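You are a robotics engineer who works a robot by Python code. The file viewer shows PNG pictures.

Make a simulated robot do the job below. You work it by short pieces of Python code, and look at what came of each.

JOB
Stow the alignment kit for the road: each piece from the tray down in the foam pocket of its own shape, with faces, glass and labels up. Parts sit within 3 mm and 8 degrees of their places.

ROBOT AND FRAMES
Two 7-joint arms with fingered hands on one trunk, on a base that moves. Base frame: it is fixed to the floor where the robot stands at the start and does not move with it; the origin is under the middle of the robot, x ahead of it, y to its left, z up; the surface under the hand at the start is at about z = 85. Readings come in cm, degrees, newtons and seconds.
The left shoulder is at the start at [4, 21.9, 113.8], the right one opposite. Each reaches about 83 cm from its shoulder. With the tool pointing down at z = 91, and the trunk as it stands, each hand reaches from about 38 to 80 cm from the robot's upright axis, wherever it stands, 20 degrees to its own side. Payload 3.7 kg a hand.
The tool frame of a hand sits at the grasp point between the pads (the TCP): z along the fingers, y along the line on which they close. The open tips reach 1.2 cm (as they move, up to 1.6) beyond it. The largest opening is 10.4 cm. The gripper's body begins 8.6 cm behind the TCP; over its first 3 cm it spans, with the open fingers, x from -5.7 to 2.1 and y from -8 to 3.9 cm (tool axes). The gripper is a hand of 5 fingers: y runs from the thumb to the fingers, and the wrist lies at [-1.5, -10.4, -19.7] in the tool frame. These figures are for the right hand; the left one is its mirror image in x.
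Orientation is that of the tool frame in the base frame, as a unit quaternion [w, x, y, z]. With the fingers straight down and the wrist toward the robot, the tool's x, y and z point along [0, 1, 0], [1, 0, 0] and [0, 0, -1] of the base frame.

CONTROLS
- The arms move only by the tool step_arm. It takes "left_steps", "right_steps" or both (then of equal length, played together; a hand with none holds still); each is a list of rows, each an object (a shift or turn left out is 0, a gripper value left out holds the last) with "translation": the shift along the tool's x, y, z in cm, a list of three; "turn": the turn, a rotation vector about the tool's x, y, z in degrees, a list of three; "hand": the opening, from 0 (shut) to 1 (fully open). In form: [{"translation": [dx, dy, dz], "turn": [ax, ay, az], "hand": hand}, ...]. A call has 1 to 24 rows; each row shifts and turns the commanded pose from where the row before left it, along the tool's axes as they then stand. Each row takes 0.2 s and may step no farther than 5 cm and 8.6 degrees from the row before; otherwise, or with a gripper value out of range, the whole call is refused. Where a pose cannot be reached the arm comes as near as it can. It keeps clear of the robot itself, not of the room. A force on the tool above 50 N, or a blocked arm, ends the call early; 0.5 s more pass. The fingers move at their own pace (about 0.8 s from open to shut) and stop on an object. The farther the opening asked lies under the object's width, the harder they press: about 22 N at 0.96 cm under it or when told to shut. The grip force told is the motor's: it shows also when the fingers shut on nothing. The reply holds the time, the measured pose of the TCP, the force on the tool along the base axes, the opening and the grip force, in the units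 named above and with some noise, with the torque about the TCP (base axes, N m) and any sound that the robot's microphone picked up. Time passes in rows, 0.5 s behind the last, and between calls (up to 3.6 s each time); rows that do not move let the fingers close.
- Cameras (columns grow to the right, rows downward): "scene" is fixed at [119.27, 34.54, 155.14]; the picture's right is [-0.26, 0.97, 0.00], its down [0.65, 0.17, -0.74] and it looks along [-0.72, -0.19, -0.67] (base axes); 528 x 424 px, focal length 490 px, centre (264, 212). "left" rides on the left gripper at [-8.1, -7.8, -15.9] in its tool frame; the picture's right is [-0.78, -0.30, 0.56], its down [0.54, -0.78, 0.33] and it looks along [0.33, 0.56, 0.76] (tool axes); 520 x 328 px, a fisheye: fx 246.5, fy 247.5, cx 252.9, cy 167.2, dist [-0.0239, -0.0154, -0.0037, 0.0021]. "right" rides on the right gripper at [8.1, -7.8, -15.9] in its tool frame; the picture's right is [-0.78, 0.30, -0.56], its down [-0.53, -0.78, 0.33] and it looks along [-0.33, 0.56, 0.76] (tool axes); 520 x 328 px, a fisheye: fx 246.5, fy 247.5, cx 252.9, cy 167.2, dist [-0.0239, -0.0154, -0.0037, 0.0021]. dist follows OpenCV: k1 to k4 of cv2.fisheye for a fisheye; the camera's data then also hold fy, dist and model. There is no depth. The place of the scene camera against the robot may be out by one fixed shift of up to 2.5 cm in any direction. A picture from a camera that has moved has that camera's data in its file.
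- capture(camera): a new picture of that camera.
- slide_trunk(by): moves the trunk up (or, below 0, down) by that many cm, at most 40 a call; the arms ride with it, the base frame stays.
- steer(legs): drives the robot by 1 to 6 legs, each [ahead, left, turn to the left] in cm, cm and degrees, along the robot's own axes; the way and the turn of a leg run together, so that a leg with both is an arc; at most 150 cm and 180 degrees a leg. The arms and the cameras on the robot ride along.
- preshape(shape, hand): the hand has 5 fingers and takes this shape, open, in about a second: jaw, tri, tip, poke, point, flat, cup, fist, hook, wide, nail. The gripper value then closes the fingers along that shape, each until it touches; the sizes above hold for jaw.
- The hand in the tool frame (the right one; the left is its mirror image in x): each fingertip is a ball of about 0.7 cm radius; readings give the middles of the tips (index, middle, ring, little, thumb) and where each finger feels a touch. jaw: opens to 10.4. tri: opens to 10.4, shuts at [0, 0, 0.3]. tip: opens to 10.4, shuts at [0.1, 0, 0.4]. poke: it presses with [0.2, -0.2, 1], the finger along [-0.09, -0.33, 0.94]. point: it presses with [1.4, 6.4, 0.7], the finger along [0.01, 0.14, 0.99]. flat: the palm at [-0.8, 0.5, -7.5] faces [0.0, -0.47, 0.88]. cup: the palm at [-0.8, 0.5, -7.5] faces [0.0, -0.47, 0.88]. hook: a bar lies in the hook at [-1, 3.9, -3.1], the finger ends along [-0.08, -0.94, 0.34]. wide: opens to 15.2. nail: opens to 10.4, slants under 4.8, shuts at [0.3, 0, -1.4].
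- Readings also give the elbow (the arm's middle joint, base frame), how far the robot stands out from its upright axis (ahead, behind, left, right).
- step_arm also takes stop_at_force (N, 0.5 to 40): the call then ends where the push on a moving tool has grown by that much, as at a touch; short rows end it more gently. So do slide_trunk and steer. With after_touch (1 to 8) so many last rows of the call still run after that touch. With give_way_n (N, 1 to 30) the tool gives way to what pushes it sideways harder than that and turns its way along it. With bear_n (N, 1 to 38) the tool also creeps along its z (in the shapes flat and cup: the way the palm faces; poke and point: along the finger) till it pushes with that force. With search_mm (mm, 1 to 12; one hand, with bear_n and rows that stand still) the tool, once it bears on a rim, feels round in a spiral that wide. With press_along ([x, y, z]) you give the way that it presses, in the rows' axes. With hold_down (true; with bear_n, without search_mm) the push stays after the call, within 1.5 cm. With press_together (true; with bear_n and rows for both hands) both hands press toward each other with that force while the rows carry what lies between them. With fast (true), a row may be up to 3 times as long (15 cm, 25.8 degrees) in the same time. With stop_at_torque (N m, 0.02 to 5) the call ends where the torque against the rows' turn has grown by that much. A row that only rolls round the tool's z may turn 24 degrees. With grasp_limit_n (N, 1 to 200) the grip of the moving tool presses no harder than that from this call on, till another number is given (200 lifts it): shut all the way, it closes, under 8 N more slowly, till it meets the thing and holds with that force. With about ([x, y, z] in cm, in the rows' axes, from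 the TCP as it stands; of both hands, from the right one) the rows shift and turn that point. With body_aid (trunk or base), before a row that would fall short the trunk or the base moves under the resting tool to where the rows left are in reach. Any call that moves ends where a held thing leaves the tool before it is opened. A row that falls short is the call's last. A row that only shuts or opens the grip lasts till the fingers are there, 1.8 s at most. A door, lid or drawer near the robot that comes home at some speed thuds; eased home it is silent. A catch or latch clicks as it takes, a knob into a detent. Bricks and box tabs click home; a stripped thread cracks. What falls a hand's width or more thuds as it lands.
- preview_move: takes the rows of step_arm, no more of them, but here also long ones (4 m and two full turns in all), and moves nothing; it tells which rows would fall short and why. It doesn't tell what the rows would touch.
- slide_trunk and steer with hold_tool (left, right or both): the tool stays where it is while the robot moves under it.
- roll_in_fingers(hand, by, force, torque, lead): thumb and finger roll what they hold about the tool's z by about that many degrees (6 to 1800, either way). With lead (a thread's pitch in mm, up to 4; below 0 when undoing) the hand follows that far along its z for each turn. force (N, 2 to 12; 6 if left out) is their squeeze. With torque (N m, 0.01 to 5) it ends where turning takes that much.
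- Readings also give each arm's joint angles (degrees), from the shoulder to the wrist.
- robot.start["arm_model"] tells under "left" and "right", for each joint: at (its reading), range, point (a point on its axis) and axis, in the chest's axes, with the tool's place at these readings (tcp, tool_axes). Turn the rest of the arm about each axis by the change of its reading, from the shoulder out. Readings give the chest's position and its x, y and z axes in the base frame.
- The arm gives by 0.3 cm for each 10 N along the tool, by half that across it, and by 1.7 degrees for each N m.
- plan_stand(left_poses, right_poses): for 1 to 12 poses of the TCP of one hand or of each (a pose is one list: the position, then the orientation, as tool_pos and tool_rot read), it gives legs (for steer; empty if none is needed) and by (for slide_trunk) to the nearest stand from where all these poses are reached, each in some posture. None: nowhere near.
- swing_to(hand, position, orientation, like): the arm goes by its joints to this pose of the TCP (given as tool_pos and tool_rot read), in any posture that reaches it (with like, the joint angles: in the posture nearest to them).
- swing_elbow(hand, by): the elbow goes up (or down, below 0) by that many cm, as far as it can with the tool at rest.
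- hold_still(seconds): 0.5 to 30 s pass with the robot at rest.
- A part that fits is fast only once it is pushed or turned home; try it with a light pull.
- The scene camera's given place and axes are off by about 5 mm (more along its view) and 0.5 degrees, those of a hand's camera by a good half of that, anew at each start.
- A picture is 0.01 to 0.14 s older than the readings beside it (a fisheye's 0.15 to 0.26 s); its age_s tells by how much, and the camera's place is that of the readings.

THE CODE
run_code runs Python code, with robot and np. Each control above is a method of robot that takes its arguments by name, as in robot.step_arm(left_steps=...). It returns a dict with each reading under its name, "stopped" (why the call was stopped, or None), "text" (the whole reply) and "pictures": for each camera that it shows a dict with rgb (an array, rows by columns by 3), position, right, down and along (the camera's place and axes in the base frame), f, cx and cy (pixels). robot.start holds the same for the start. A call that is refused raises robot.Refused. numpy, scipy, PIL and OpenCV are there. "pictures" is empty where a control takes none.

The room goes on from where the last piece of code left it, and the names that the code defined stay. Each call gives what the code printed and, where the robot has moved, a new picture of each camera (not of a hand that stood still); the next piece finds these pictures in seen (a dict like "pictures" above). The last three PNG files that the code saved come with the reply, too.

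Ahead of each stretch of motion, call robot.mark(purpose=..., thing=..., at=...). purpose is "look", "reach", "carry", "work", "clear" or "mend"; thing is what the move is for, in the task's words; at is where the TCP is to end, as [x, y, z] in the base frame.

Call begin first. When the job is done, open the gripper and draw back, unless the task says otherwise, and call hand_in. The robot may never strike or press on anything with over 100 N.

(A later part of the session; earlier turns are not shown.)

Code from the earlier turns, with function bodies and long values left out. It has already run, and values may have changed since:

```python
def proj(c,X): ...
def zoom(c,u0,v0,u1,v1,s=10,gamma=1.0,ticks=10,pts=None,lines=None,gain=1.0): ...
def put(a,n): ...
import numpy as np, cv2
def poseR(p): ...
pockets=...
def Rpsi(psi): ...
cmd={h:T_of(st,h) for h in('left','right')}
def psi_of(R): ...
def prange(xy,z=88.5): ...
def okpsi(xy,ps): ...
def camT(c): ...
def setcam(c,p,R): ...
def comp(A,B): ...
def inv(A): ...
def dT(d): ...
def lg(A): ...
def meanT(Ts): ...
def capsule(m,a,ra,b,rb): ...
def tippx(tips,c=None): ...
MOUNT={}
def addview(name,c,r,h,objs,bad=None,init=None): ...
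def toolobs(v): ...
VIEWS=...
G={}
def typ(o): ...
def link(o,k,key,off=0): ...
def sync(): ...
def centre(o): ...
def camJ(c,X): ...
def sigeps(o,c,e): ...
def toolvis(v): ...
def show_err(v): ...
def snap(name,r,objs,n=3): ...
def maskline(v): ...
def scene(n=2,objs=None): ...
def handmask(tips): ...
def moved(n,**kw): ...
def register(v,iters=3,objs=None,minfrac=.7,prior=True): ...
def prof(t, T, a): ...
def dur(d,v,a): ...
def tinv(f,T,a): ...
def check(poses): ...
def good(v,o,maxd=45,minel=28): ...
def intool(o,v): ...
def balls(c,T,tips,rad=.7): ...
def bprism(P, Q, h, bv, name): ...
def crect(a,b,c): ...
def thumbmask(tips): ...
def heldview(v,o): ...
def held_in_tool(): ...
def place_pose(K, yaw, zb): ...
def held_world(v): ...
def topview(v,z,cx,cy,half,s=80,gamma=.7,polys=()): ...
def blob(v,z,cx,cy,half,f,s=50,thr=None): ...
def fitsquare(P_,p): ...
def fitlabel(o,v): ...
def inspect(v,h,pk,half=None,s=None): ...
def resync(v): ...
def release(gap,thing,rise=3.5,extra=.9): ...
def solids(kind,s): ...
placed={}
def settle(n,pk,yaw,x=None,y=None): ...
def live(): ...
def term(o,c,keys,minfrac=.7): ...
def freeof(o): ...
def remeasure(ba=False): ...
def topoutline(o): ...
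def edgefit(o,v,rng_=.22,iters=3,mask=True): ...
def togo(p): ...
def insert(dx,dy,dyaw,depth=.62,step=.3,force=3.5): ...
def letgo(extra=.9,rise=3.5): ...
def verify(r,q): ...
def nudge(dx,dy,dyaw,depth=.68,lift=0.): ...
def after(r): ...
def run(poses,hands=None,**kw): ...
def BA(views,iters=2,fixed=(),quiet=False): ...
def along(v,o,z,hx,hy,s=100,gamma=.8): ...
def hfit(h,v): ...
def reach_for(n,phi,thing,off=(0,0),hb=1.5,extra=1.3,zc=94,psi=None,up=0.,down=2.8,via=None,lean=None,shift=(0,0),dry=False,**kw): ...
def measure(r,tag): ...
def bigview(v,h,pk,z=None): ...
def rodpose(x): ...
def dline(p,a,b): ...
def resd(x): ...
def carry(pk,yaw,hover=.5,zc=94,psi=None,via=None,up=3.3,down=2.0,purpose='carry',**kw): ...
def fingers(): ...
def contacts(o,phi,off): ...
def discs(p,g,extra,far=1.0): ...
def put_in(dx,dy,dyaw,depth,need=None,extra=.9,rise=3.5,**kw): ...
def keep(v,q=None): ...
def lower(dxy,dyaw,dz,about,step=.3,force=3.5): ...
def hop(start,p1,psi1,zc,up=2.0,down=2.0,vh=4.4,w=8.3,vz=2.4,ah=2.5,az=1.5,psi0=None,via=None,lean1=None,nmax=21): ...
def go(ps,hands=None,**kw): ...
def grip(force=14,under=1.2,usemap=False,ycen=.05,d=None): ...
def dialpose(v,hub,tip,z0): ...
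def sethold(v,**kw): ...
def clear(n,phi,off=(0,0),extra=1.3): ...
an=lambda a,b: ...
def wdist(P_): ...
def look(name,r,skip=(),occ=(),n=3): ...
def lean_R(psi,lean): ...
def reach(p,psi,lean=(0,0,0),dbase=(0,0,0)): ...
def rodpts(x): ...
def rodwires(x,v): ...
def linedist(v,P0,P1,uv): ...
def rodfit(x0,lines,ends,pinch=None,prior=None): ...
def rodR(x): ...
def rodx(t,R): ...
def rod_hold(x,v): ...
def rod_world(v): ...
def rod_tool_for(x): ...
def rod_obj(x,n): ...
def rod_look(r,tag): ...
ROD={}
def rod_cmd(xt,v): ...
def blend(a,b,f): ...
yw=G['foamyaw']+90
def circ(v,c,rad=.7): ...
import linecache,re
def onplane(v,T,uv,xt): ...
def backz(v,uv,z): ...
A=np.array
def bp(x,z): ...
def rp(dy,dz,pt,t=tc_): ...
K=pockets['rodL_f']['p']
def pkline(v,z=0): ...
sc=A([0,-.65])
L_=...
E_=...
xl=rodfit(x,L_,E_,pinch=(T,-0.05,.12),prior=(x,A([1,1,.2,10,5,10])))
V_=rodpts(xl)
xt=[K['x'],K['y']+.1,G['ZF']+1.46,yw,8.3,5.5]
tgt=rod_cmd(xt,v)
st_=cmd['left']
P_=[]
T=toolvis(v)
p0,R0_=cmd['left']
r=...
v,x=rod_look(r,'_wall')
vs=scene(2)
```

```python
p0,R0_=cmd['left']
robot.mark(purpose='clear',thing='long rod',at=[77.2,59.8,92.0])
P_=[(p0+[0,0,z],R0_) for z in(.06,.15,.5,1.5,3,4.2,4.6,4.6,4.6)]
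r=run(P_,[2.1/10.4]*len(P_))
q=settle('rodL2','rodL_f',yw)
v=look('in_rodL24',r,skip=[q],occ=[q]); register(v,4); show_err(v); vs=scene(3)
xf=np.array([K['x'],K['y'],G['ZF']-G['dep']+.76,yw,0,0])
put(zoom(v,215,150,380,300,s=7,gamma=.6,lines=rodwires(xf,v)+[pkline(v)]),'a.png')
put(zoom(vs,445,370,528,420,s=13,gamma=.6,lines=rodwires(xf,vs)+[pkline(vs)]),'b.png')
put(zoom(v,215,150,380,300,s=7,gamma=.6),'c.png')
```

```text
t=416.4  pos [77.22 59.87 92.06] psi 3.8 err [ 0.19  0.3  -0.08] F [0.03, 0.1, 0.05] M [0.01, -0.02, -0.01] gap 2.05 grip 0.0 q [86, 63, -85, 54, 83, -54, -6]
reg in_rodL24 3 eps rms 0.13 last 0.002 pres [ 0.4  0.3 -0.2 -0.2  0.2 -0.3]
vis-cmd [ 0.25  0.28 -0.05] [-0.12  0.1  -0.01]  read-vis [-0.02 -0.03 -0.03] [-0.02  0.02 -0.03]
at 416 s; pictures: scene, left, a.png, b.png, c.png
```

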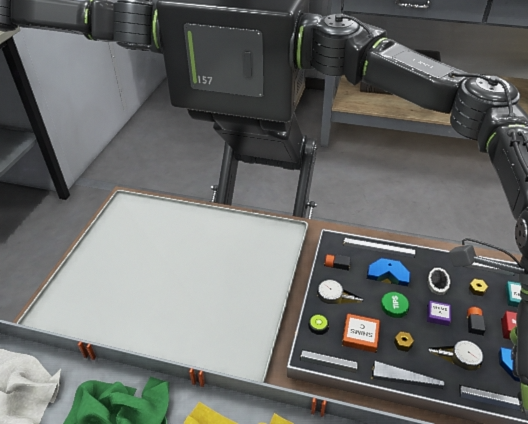

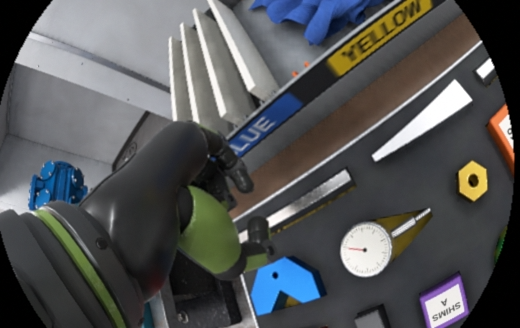

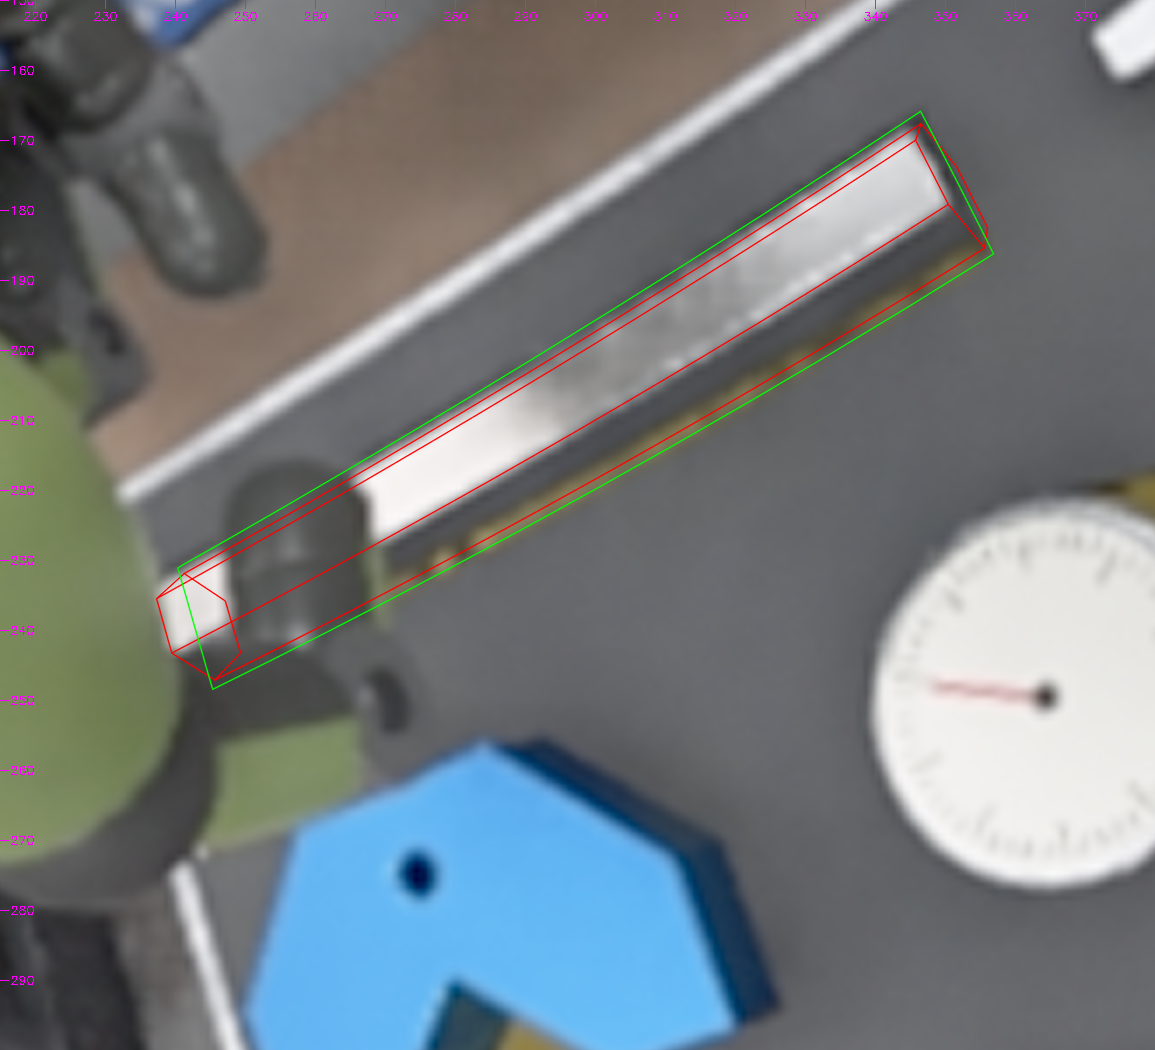

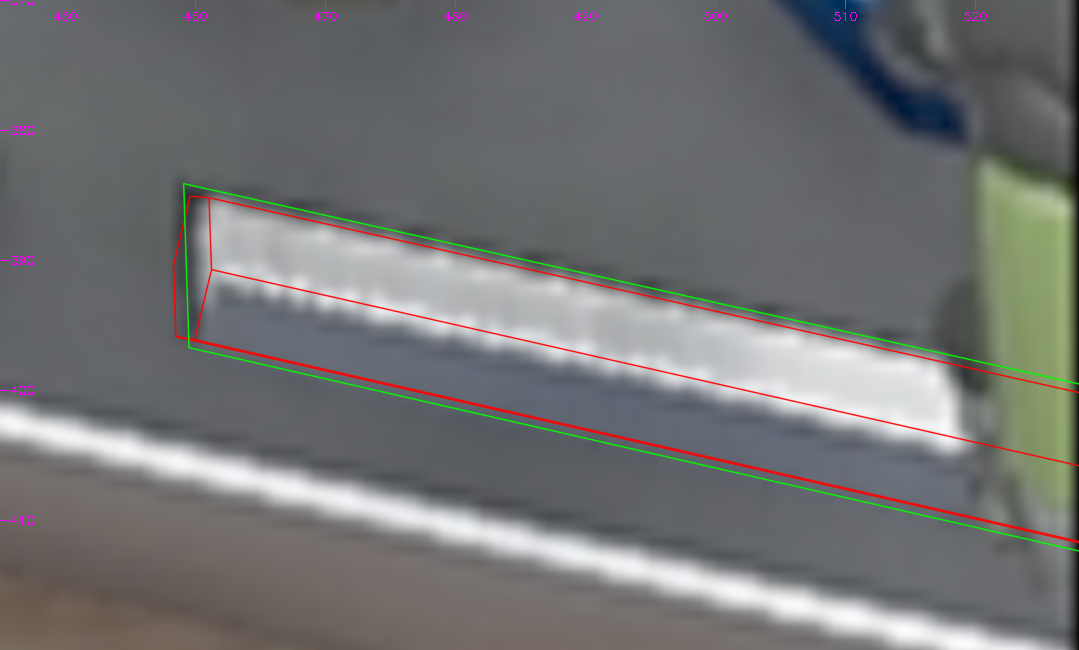

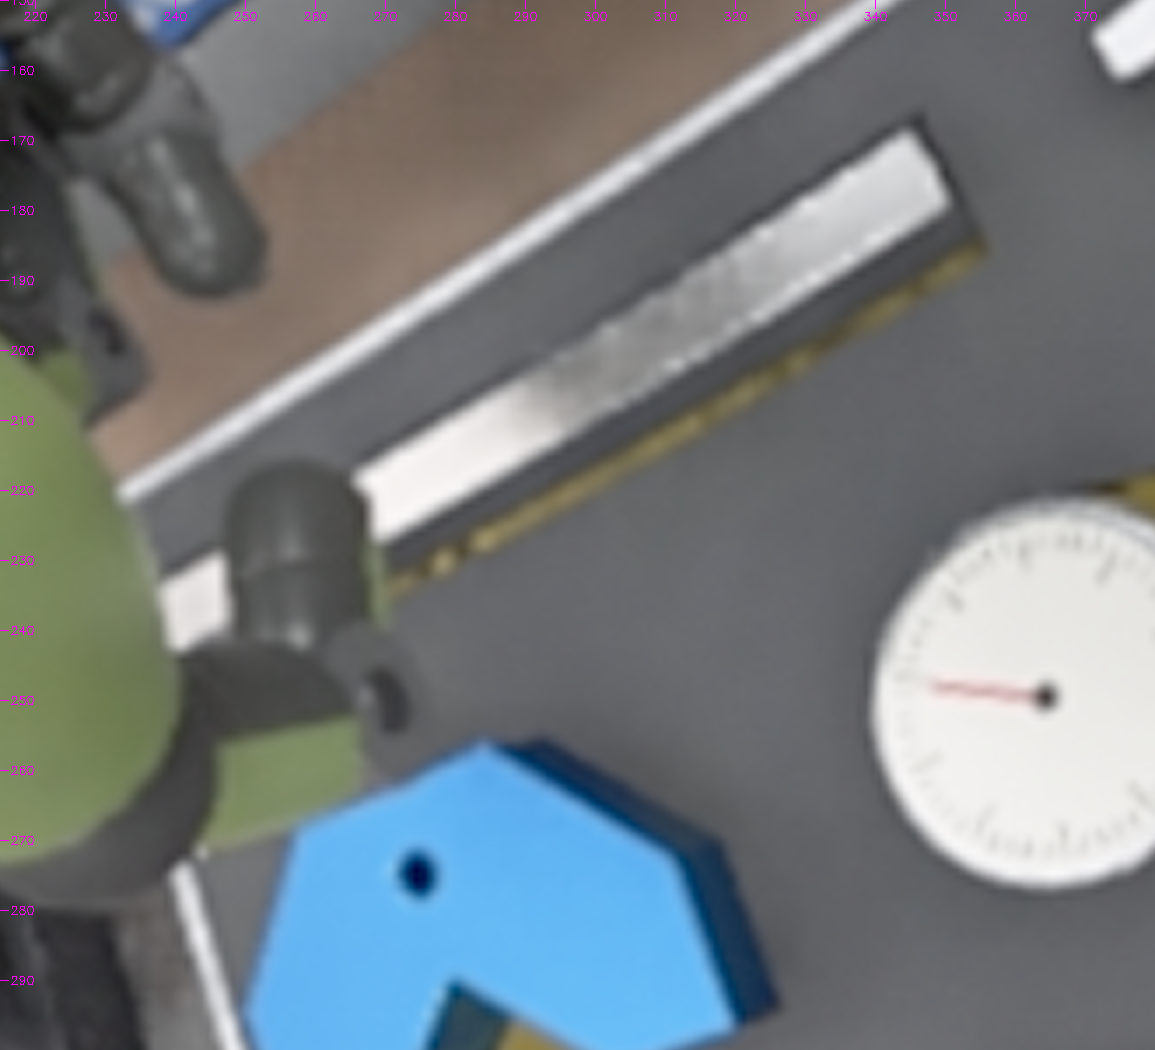

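```python
for n,q_ in placed.items(): print(n,q_['pk'],np.round([q_['p']['x'],q_['p']['y'],q_['p']['yaw'],q_['p']['h']],2))
vo=look('tmp',r,n=1)
mk=handmask([[-0.02,5.84,0.2],[0.86,-0.41,-4.65],[2.52,-0.7,-5.54],[3.6,-0.72,-6.2],[0.02,-5.97,0.09]])
def cover(p,psi,lean=(0,0,0)):
    w=dict(vo); setcam(w,*comp((np.array(p,float),lean_R(psi,lean)),MOUNT['left'])); out=[]
    for n,q_ in placed.items():
        R_,t_=poseR(q_['p']); P=np.c_[topoutline(q_),np.full(len(topoutline(q_)),q_['p']['h'])]@R_.T+t_; uv=proj(w,P)
        ins=(uv[:,0]>2)&(uv[:,0]<517)&(uv[:,1]>2)&(uv[:,1]<325); ok=ins.copy(); ok[ins]=~mk[uv[ins,1].astype(int),uv[ins,0].astype(int)]
        if ok.mean()<.9: out.append('%s %.1f'%(n,ok.mean()))
    return out
for p,ps in[((62,66,106),0),((58,68,104),0),((56,68,106),10),((56,64,106),20),((55,66,102),20),((52,62,106),30),((55,70,104),10)]: print(p,ps,cover(p,ps),reach(p,ps))
```

```text
shimA shimA [6.440e+01 4.971e+01 6.000e-02 1.410e+00]
magnet magnet [64.22 62.73 90.55  2.08]
rodS2 rodS_f [ 77.54  33.74 270.49   0.74]
nut2 nut_f [71.34 44.42 31.12  1.33]
nut1 nut_n [ 57.2   56.11 -30.68   1.33]
rodS1 rodS_n [51.4  58.25 90.37  0.74]
dial1 dial_f [ 71.27  53.95 -88.72   1.28]
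dial2 dial_n [64.52 31.8  92.78  1.28]
mirror mirror [57.32 49.58 -0.82  1.13]
clamp2 clamp_f [ 64.42  55.44 183.3    1.44]
shimB shimB [57.09 63.07  0.64  1.41]
tips tips [64.44 42.53  0.    1.18]
level level [ 71.52  30.95 -25.     1.12]
V2 V_f [71.23 62.26 91.21  1.37]
V1 V_n [ 57.25  40.94 -90.57   1.37]
wedge wedge [77.24 45.37 90.55  1.  ]
shimC shimC [71.48 37.83 90.52  1.38]
clamp1 clamp_n [ 57.27  31.76 -88.4    1.44]
rodL1 rodL_n [51.59 38.75 90.61  0.74]
rodL2 rodL_f [77.19 59.38 90.47  0.74]
(62, 66, 106) 0 ['clamp1 0.5', 'rodL1 0.5'] e 0.01 margin 47 q [-14, 100, 23, 64, 110, -68, -24]
(58, 68, 104) 0 ['clamp1 0.5', 'rodL1 0.5'] e 0.00 margin 41 q [60, 92, -42, 67, 100, -74, -26]
(56, 68, 106) 10 ['dial2 0.7', 'clamp1 0.2', 'rodL1 0.5'] e 0.00 margin 43 q [62, 98, -44, 74, 97, -72, -12]
(56, 64, 106) 20 ['dial2 0.7', 'clamp1 0.5', 'rodL1 0.5'] e 0.00 margin 44 q [61, 103, -47, 89, 90, -69, 10]
(55, 66, 102) 20 ['rodS2 0.5', 'dial2 0.0', 'level 0.1', 'clamp1 0.0', 'rodL1 0.5'] e 0.00 margin 43 q [73, 104, -63, 88, 90, -63, 6]
(52, 62, 106) 30 ['dial2 0.7', 'clamp1 0.5', 'rodL1 0.5'] e 0.00 margin 37 q [70, 110, -55, 102, 84, -71, 26]
(55, 70, 104) 10 ['rodS2 0.5', 'dial2 0.3', 'level 0.7', 'clamp1 0.0', 'rodL1 0.5'] e 0.00 margin 46 q [64, 99, -51, 71, 100, -69, -17]
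at 416 s; pictures: none, as the robot has not moved
```

```python
end=(np.array([57.,63.,106.]),Rpsi(6)); print(cover(end[0],6))
st_=cmd['left']; n=10; ts=np.arange(1,n+1)/n; fs=ts**2*(3-2*ts)
P_=[]
for f,t_ in zip(fs,ts):
    p,R=blend(st_,end,f); g=min(1,t_*1.25); p[2]=st_[0][2]+(end[0][2]-st_[0][2])*(g*g*(3-2*g)); P_.append((p,R))
P_+=[P_[-1]]*3
robot.mark(purpose='clear',thing='case',at=[57.,63.,106.])
if check(P_):
    r=run(P_,[2.1/10.4]*2+[1.]*(len(P_)-2))
    vF=look('final',r,n=5); register(vF,4); show_err(vF); vsF=scene(6)
    put(zoom(vF,230,60,520,328,s=4,gamma=.7,ticks=50),'a.png'); put(zoom(vsF,280,220,528,424,s=5,gamma=.75,ticks=50),'b.png')
```

```text
[]
t=419.7  pos [ 57.24  63.3  105.72] psi 5.7 err [ 0.24  0.3  -0.28] F [0.04, 0.02, -0.04] M [0.01, 0.0, 0.02] gap 9.73 grip 0.1 q [96, 97, -73, 84, 91, -77, -7]
Traceback (most recent call last):
  File "code8", line 99, in render
    cvv=cv_(V@R.T+t)
  File "code8", line 84, in <lambda>
    cv_=lambda V,st=1.5: cover(toroi(c,dense(V,st) if len(V)<8 else V,roi,du),W,H)
                         ~~~~~^^^^^^^^^^^^^^^^^^^^^^^^^^^^^^^^^^^^^^^^^^^^^^^^^^^^
  File "code228", line 5, in cover
    w=dict(vo); setcam(w,*comp((np.array(p,float),lean_R(psi,lean)),MOUNT['left'])); out=[]
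                                                  ~~~~~~^^^^^^^^^^
  File "code128", line 3, in lean_R
    def lean_R(psi,lean): return Rpsi(psi)@Rot.from_rotvec(np.radians(lean)).as_matrix()
                                           ~~~~~~~~~~~~~~~^^^^^^^^^^^^^^^^^^
ValueError: Expected `rot_vec` to have shape (3,) or (N, 3), got ()
at 422 s; pictures: scene, left
```

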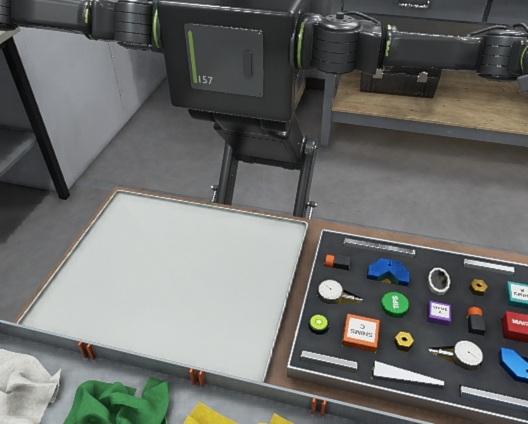

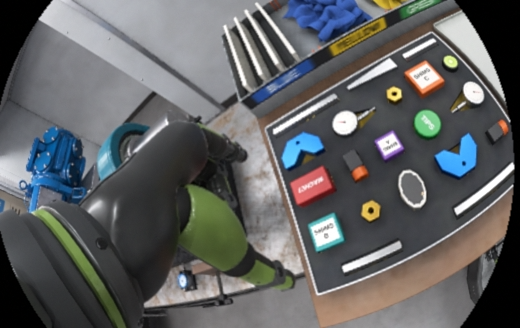

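```python
viscover=cover
cands=[]
for k_ in sorted([k for k in linecache.cache if k.startswith('code')],key=lambda s:int(s[4:])):
    ls=''.join(linecache.getlines(k_)).split('\n')
    for i,l in enumerate(ls):
        if l.startswith('def cover('):
            j=i+1
            while j<len(ls) and ls[j].startswith(' '): j+=1
            cands.append((k_,'\n'.join(ls[i:j])))
print([(a,b.split('\n')[0]) for a,b in cands])
exec([b for a,b in cands if 'psi' not in b.split('\n')[0]][-1],globals())
vF=look('final',r,n=6); register(vF,4); show_err(vF); vsF=scene(6)
def outl(v,q_,top=True):
    R_,t_=poseR(q_['p']); O=topoutline(q_); O=np.r_[O,O[:1]]; O=np.concatenate([np.linspace(a,b,5) for a,b in zip(O[:-1],O[1:])])
    return (proj(v,np.c_[O,np.full(len(O),q_['p']['h'])]@R_.T+t_),(255,0,0))
put(zoom(vF,260,20,520,300,s=4.5,gamma=.7,ticks=50),'a.png')
put(zoom(vsF,280,225,528,424,s=5,gamma=.75,ticks=50),'b.png')
put(zoom(vF,260,20,520,300,s=4.5,gamma=.7,ticks=50,lines=[outl(vF,q_) for q_ in placed.values()]),'c.png')
for n,q_ in placed.items():
    Kp=pockets[q_['pk']]['p']; p=q_['p']; dy=(p['yaw']-Kp['yaw']+90)%180-90
    print(n.ljust(7),'stored offset mm',np.round(10*np.array([p['x']-Kp['x'],p['y']-Kp['y']]),1),'yaw',round(dy,1))
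```

```text
[('code8', 'def cover(p,W,H):'), ('code228', 'def cover(p,psi,lean=(0,0,0)):')]
reg final 8 eps rms 0.27 last 0.01 pres [ 0.8 -0.8 -1.5  0.3 -0.5 -0.4]
vis-cmd [ 0.16  0.31 -0.13] [-0.    0.08 -0.23]  read-vis [ 0.07 -0.06 -0.11] [ 0.04 -0.02 -0.04]
shimA   stored offset mm [-0.2  0.2] yaw -0.4
magnet  stored offset mm [-0.9  1.4] yaw 0.1
rodS2   stored offset mm [1.4 0.5] yaw 0.0
nut2    stored offset mm [-1.  -0.4] yaw 0.6
nut1    stored offset mm [ 0.1 -0.8] yaw -61.2
rodS1   stored offset mm [ 0.3 -0.5] yaw -0.1
dial1   stored offset mm [-0.8 -0.7] yaw 0.8
dial2   stored offset mm [-0.4  0.4] yaw 2.3
mirror  stored offset mm [ 0.7 -0.3] yaw -1.3
clamp2  stored offset mm [ 0.5 -1.1] yaw 2.8
shimB   stored offset mm [-0.6 -0.5] yaw 0.2
tips    stored offset mm [-0.5 -1.3] yaw 0.0
level   stored offset mm [-0.3 -1. ] yaw -25.0
V2      stored offset mm [-0.4 -0.2] yaw 0.7
V1      stored offset mm [-0.7  0.1] yaw -1.0
wedge   stored offset mm [-0.8 -0.1] yaw 0.1
shimC   stored offset mm [-0.  -0.8] yaw -90.0
clamp1  stored offset mm [-1.4 -1. ] yaw 1.1
rodL1   stored offset mm [ 0.5 -0.2] yaw 0.1
rodL2   stored offset mm [0. 0.] yaw 0.0
at 431 s; pictures: a.png, b.png, c.png
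```

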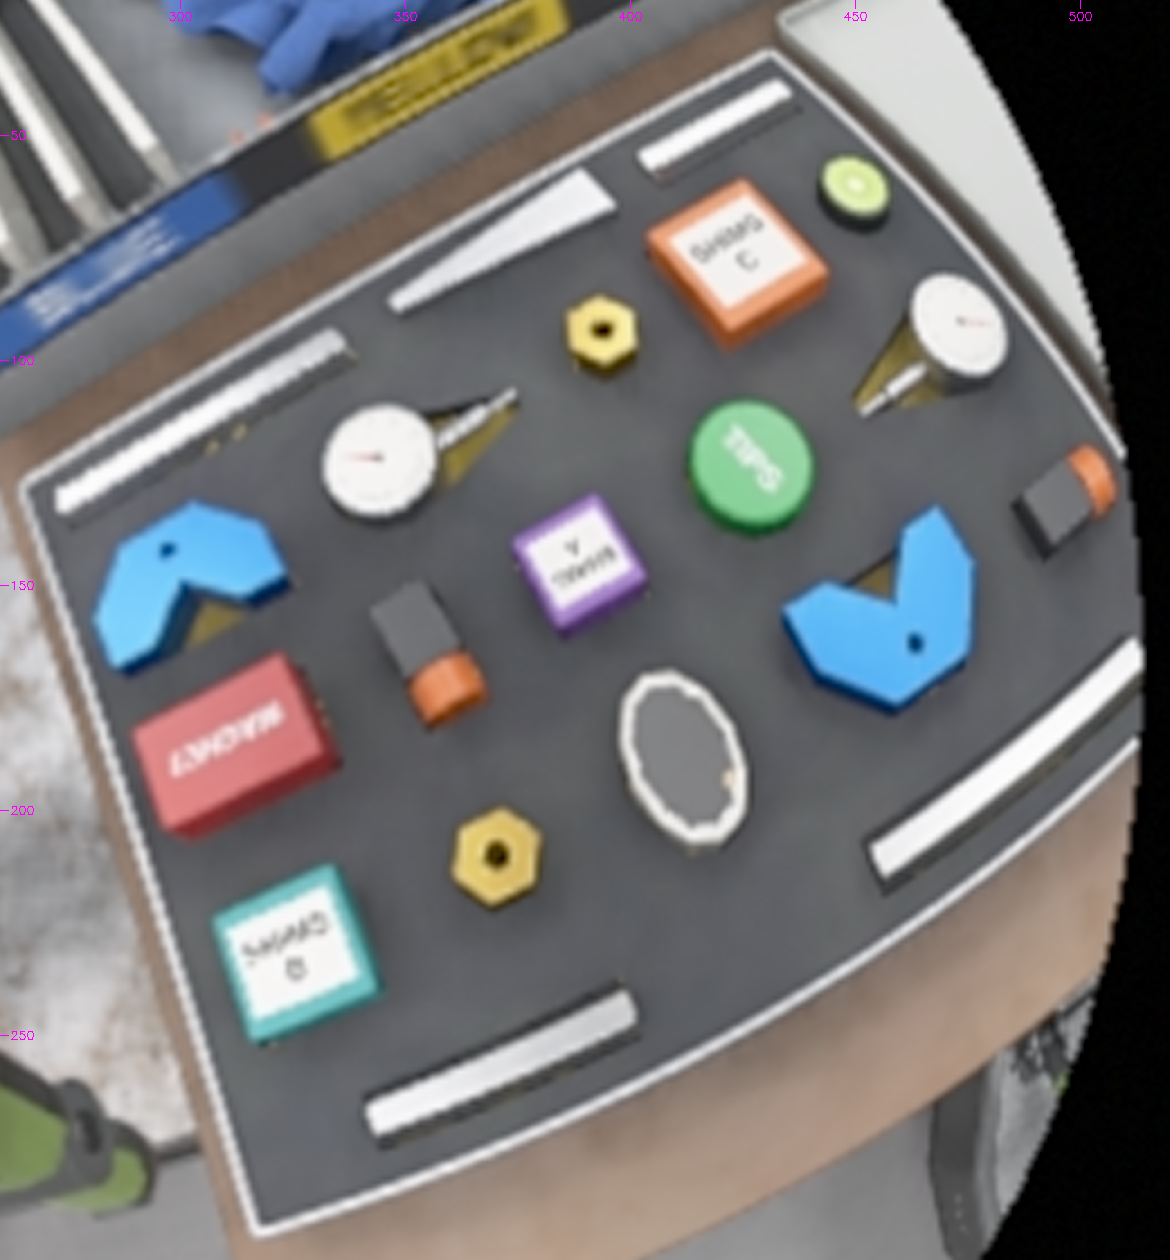

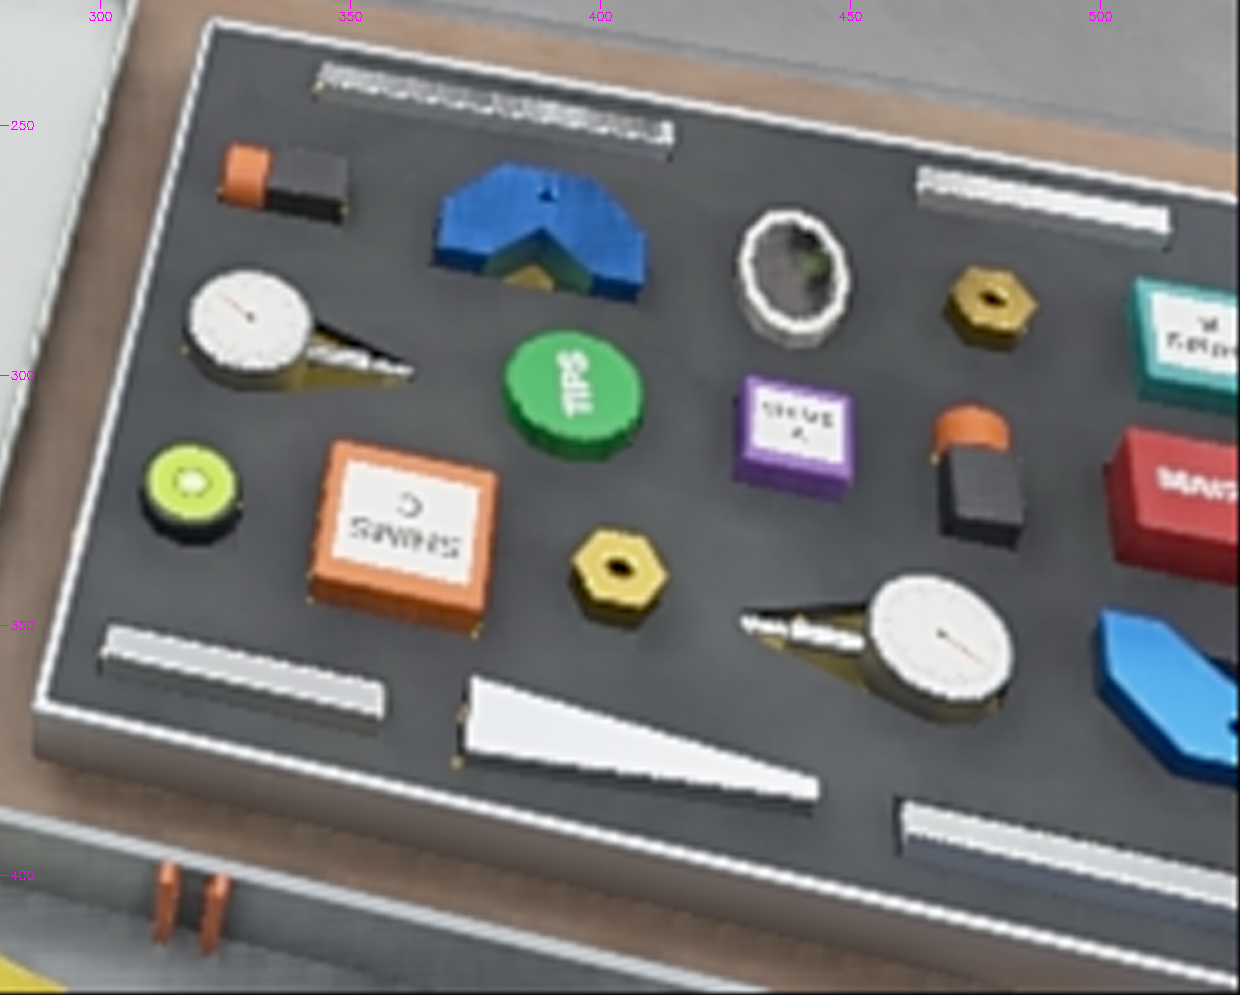

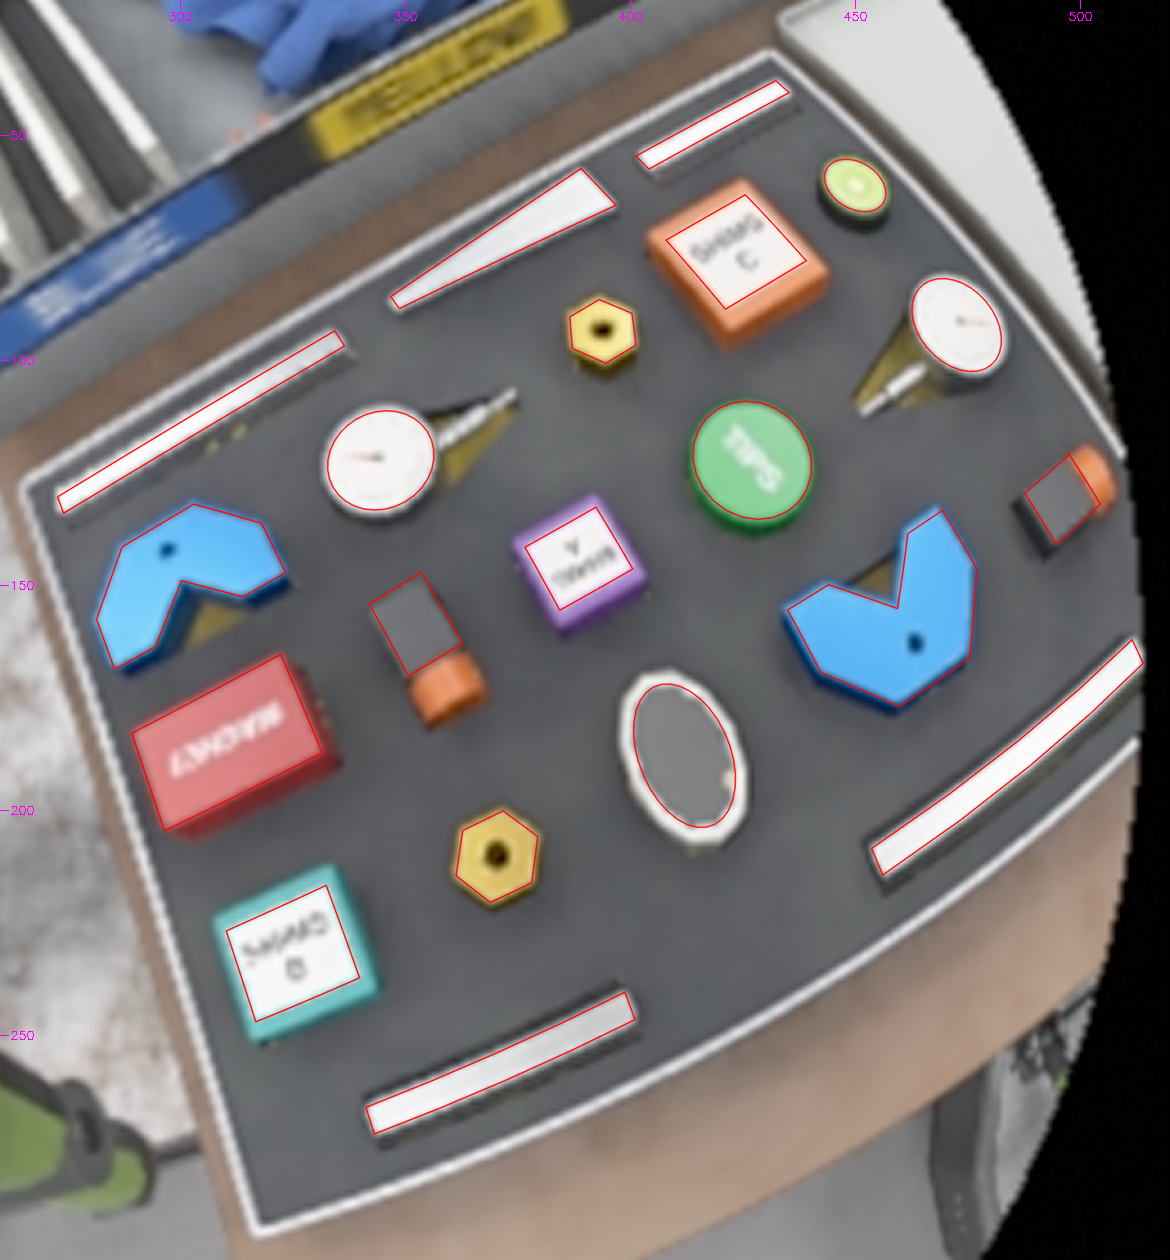

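```python
def sh(L,d): return (L[0]+d,L[1])
put(zoom(vsF,280,225,528,424,s=5,gamma=.7,ticks=50,lines=[sh(outl(vsF,q_),A([0,.5])) for q_ in placed.values()]),'a.png')
qc=placed['clamp2']; print(qc['p'],pockets['clamp_f']['p'],placed['clamp1']['p'],pockets['clamp_n']['p'],sep='\n')
def crop(v,q_,half,s,gamma=.55,ov=True):
    c=proj(v,np.array([[q_['p']['x'],q_['p']['y'],G['ZF']+.7]]))[0]
    return zoom(v,c[0]-half,c[1]-half,c[0]+half,c[1]+half,s=s,gamma=gamma,ticks=0,lines=[outl(v,q_)] if ov else None)[:560,:560]
put(np.vstack([np.hstack([crop(vF,qc,22,13,ov=k),crop(vsF,qc,22,13,ov=k)]) for k in(False,True)]),'b.png')
put(np.vstack([np.hstack([crop(vF,placed['clamp1'],22,13,ov=k),crop(vsF,placed['clamp1'],22,13,ov=k)]) for k in(False,True)]),'c.png')
```

```text
{'x': np.float64(64.41800681000035), 'y': np.float64(55.44446661301231), 'z': np.float64(87.8886441272169), 'yaw': np.float64(183.3), 'a': np.float64(4.306749953544832), 'b': np.float64(2.0258251603324644), 'l': np.float64(2.8832163488312017), 'h': np.float64(1.4426679758774266), 'k': np.float64(2.111571297072675), 'kz': np.float64(0.32483574107175706), 'rx': 0, 'ry': 0}
{'x': np.float64(64.3681335686779), 'y': np.float64(55.55377456076516), 'z': np.float64(87.8886441272169), 'yaw': np.float64(0.47321390468037433), 'dep': np.float64(0.7834568256970778), 'a': np.float64(4.564415775108143), 'b': np.float64(2.3834647941189178)}
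{'x': np.float64(57.2705132127531), 'y': np.float64(31.762557885045187), 'z': np.float64(87.8886441272169), 'yaw': np.float64(-88.4048599627514), 'a': np.float64(4.308217918641169), 'b': np.float64(2.02498063253361), 'l': np.float64(2.884606624952602), 'h': np.float64(1.4430970444106677), 'k': np.float64(2.1122091684397213), 'kz': np.float64(0.3281319412951911), 'rx': 0, 'ry': 0}
{'x': np.float64(57.41302727297529), 'y': np.float64(31.85795210958148), 'z': np.float64(87.8886441272169), 'yaw': np.float64(90.47321390468038), 'dep': np.float64(0.7834568256970778), 'a': np.float64(4.564415775108143), 'b': np.float64(2.3834647941189178)}
at 431 s; pictures: a.png, b.png, c.png
```

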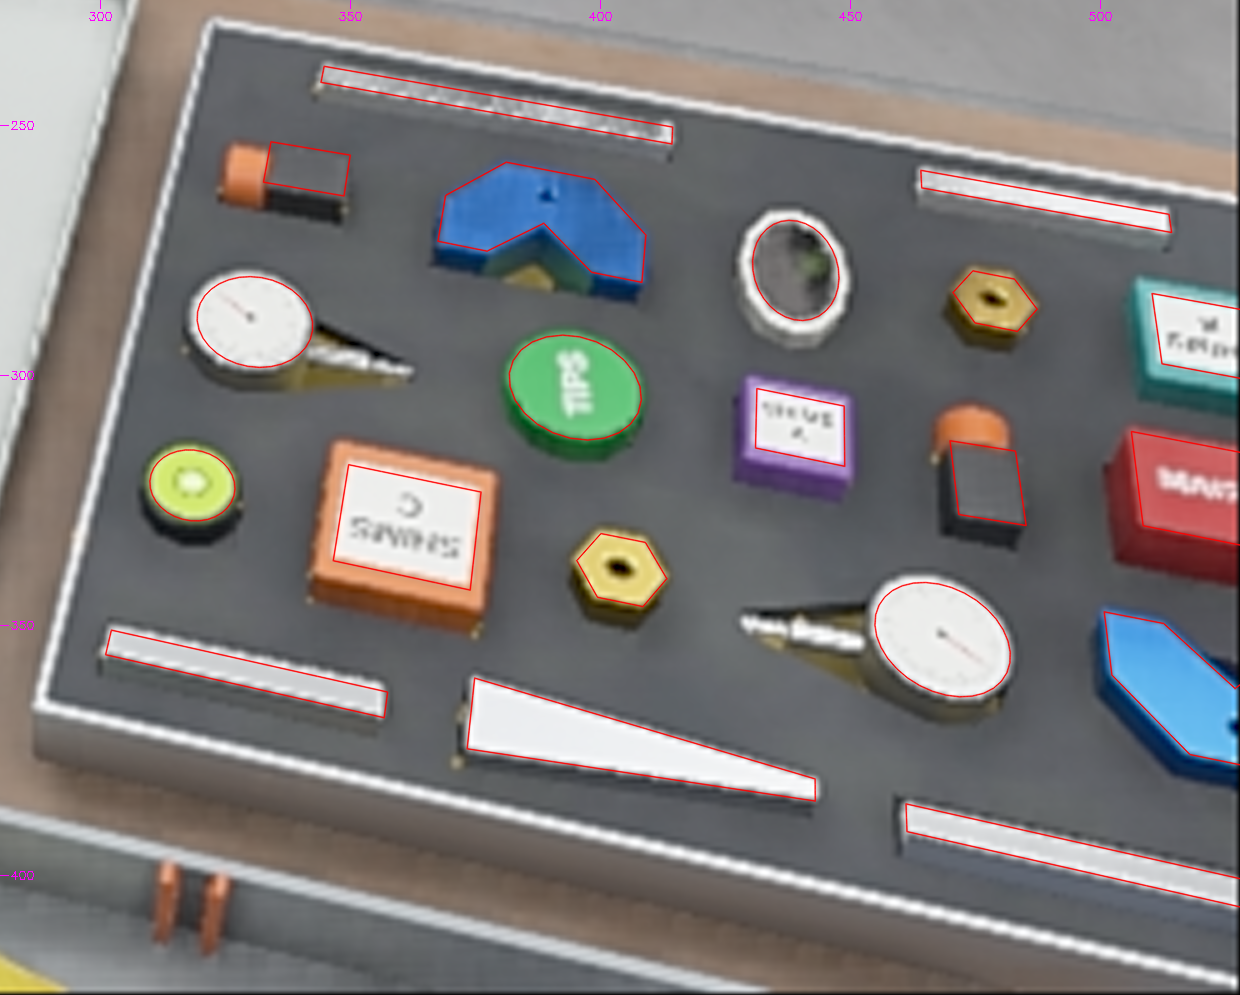

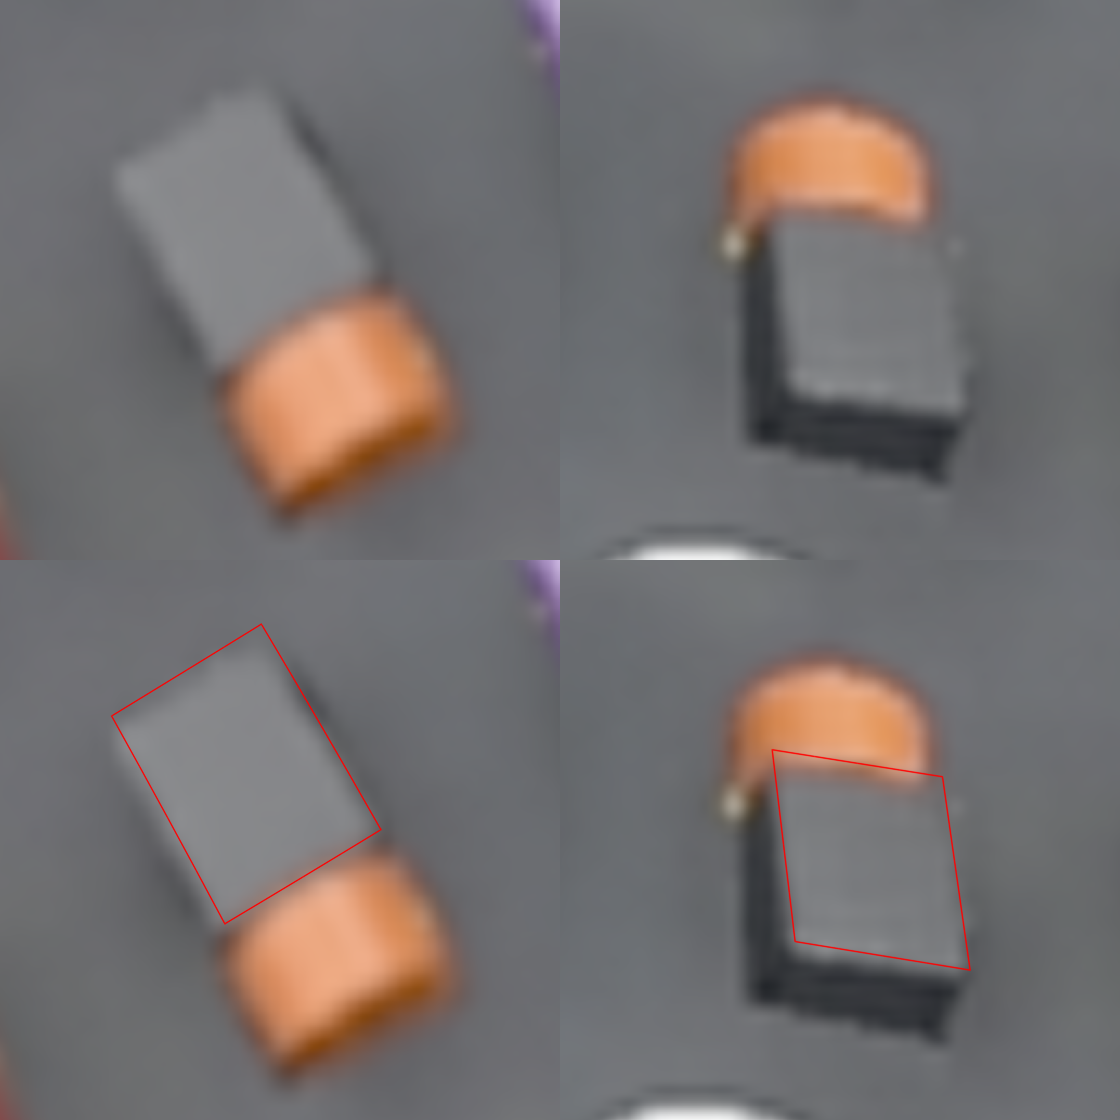

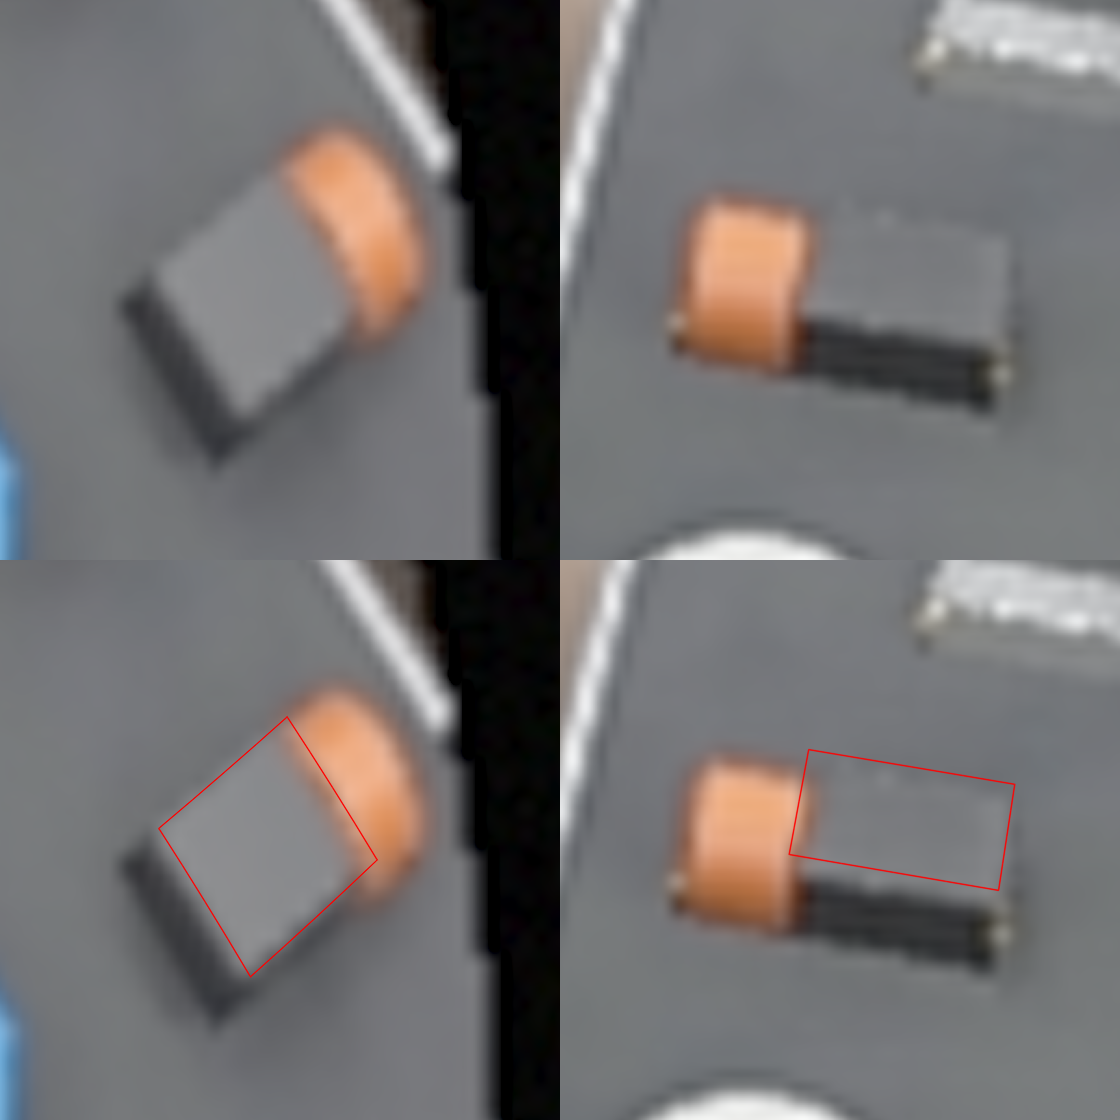

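```python
rows_=[]
for pk in('clamp_f','clamp_n'):
    Kp=pockets[pk]['p']; ims=[]
    for nm,w in VIEWS.items():
        if nm in('in_clamp24','in_shimB4','in_tips4','in_level4','in_V24','in_V14','in_wedge4','in_shimC4','in_clamp14','in_rodL14') and pk=='clamp_f': continue
        if nm in('in_clamp14','in_rodL14','in_rodL24','final'): continue
        c=np.array([[Kp['x'],Kp['y'],G['ZF']]]); uv=proj(w,c)[0]
        if not(25<uv[0]<w['rgb'].shape[1]-25 and 25<uv[1]<w['rgb'].shape[0]-25): continue
        if 'bad' in w and np.ndim(w['bad'])==2 and w['bad'][int(uv[1]),int(uv[0])]: continue
        sc_=np.linalg.norm(proj(w,c+[1,0,0])[0]-uv)*np.linalg.norm(proj(w,c+[0,1,0])[0]-uv); ims.append((sc_,nm,w))
    ims.sort(key=lambda t:-t[0]); print(pk,[(n_,round(s_**.5,1)) for s_,n_,_ in ims[:4]])
    rows_.append(np.hstack([topview(w,G['ZF'],Kp['x'],Kp['y'],3,s=60,gamma=.6) for _,_,w in ims[:3]]))
put(np.vstack(rows_),'a.png')
```

```text
Traceback (most recent call last):
  File "code232", line 4, in <module>
    for nm,w in VIEWS.items():
                ^^^^^^^^^^^
AttributeError: 'list' object has no attribute 'items'
at 431 s; pictures: none, as the robot has not moved
```

```python
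rows_=[]; names=[w['name'] for w in VIEWS]; print(names)
for pk,stop in(('clamp_f','in_clamp24'),('clamp_n','in_clamp14')):
    Kp=pockets[pk]['p']; ims=[]
    for w in VIEWS[:names.index(stop)]:
        c=np.array([[Kp['x'],Kp['y'],G['ZF']]]); uv=proj(w,c)[0]
        if not(25<uv[0]<w['rgb'].shape[1]-25 and 25<uv[1]<w['rgb'].shape[0]-25): continue
        if 'bad' in w and np.ndim(w['bad'])==2 and w['bad'][int(uv[1]),int(uv[0])]: continue
        sc_=np.linalg.norm(proj(w,c+[1,0,0])[0]-uv)*np.linalg.norm(proj(w,c+[0,1,0])[0]-uv); ims.append((sc_,w['name'],w))
    ims.sort(key=lambda t:-t[0]); print(pk,[(n_,round(s_**.5,1)) for s_,n_,_ in ims[:4]])
    rows_.append(np.hstack([topview(w,G['ZF'],Kp['x'],Kp['y'],3,s=60,gamma=.6) for _,_,w in ims[:3]]))
put(np.vstack(rows_),'a.png')
```

```text
['S', 'L0', 'R0', 'L2', 'R2', 'L3', 'L4', 'A0', 'A2', 'A3', 'A5', 'magnet1', 'magnet2', 'in_magnet4', 'rodS21', 'nut20', 'in_nut24', 'in_nut14', 'in_rodS14', 'in_dial14', 'in_dial24', 'in_mirror4', 'in_clamp24', 'in_shimB4', 'in_tips4', 'in_level4', 'in_V24', 'in_V14', 'in_wedge4', 'in_shimC4', 'in_clamp14', 'in_rodL14']
clamp_f [('magnet2', np.float64(11.4)), ('in_magnet4', np.float64(10.5)), ('in_dial14', np.float64(10.1)), ('in_mirror4', np.float64(7.2))]
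clamp_n [('A3', np.float64(11.3)), ('in_nut24', np.float64(11.0)), ('in_dial24', np.float64(10.7)), ('in_V14', np.float64(10.4))]
Traceback (most recent call last):
  File "code233", line 11, in <module>
    put(np.vstack(rows_),'a.png')
        ~~~~~~~~~^^^^^^^
ValueError: all the input array dimensions except for the concatenation axis must match exactly, but along dimension 1, the array at index 0 has size 1080 and the array at index 1 has size 1077
at 431 s; pictures: none, as the robot has not moved
```

```python
put(np.vstack([a[:,:1077] for a in rows_]),'a.png')
```

```text
at 431 s; pictures: a.png
```

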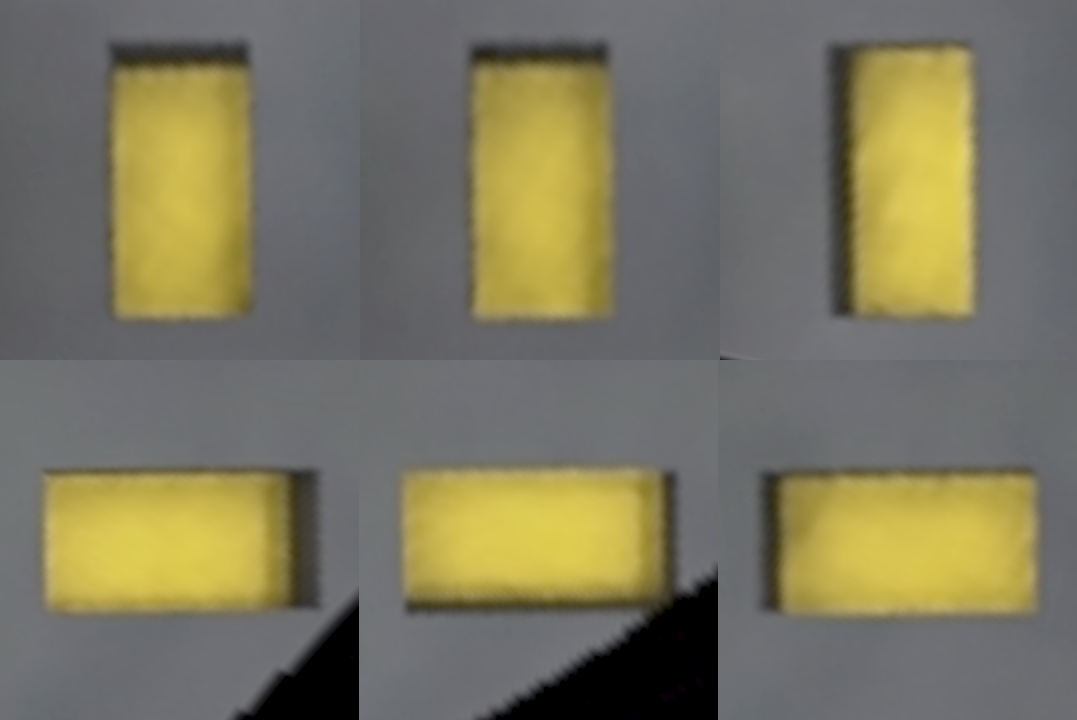

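Request:
hand_in()

```text
Handed in.
```

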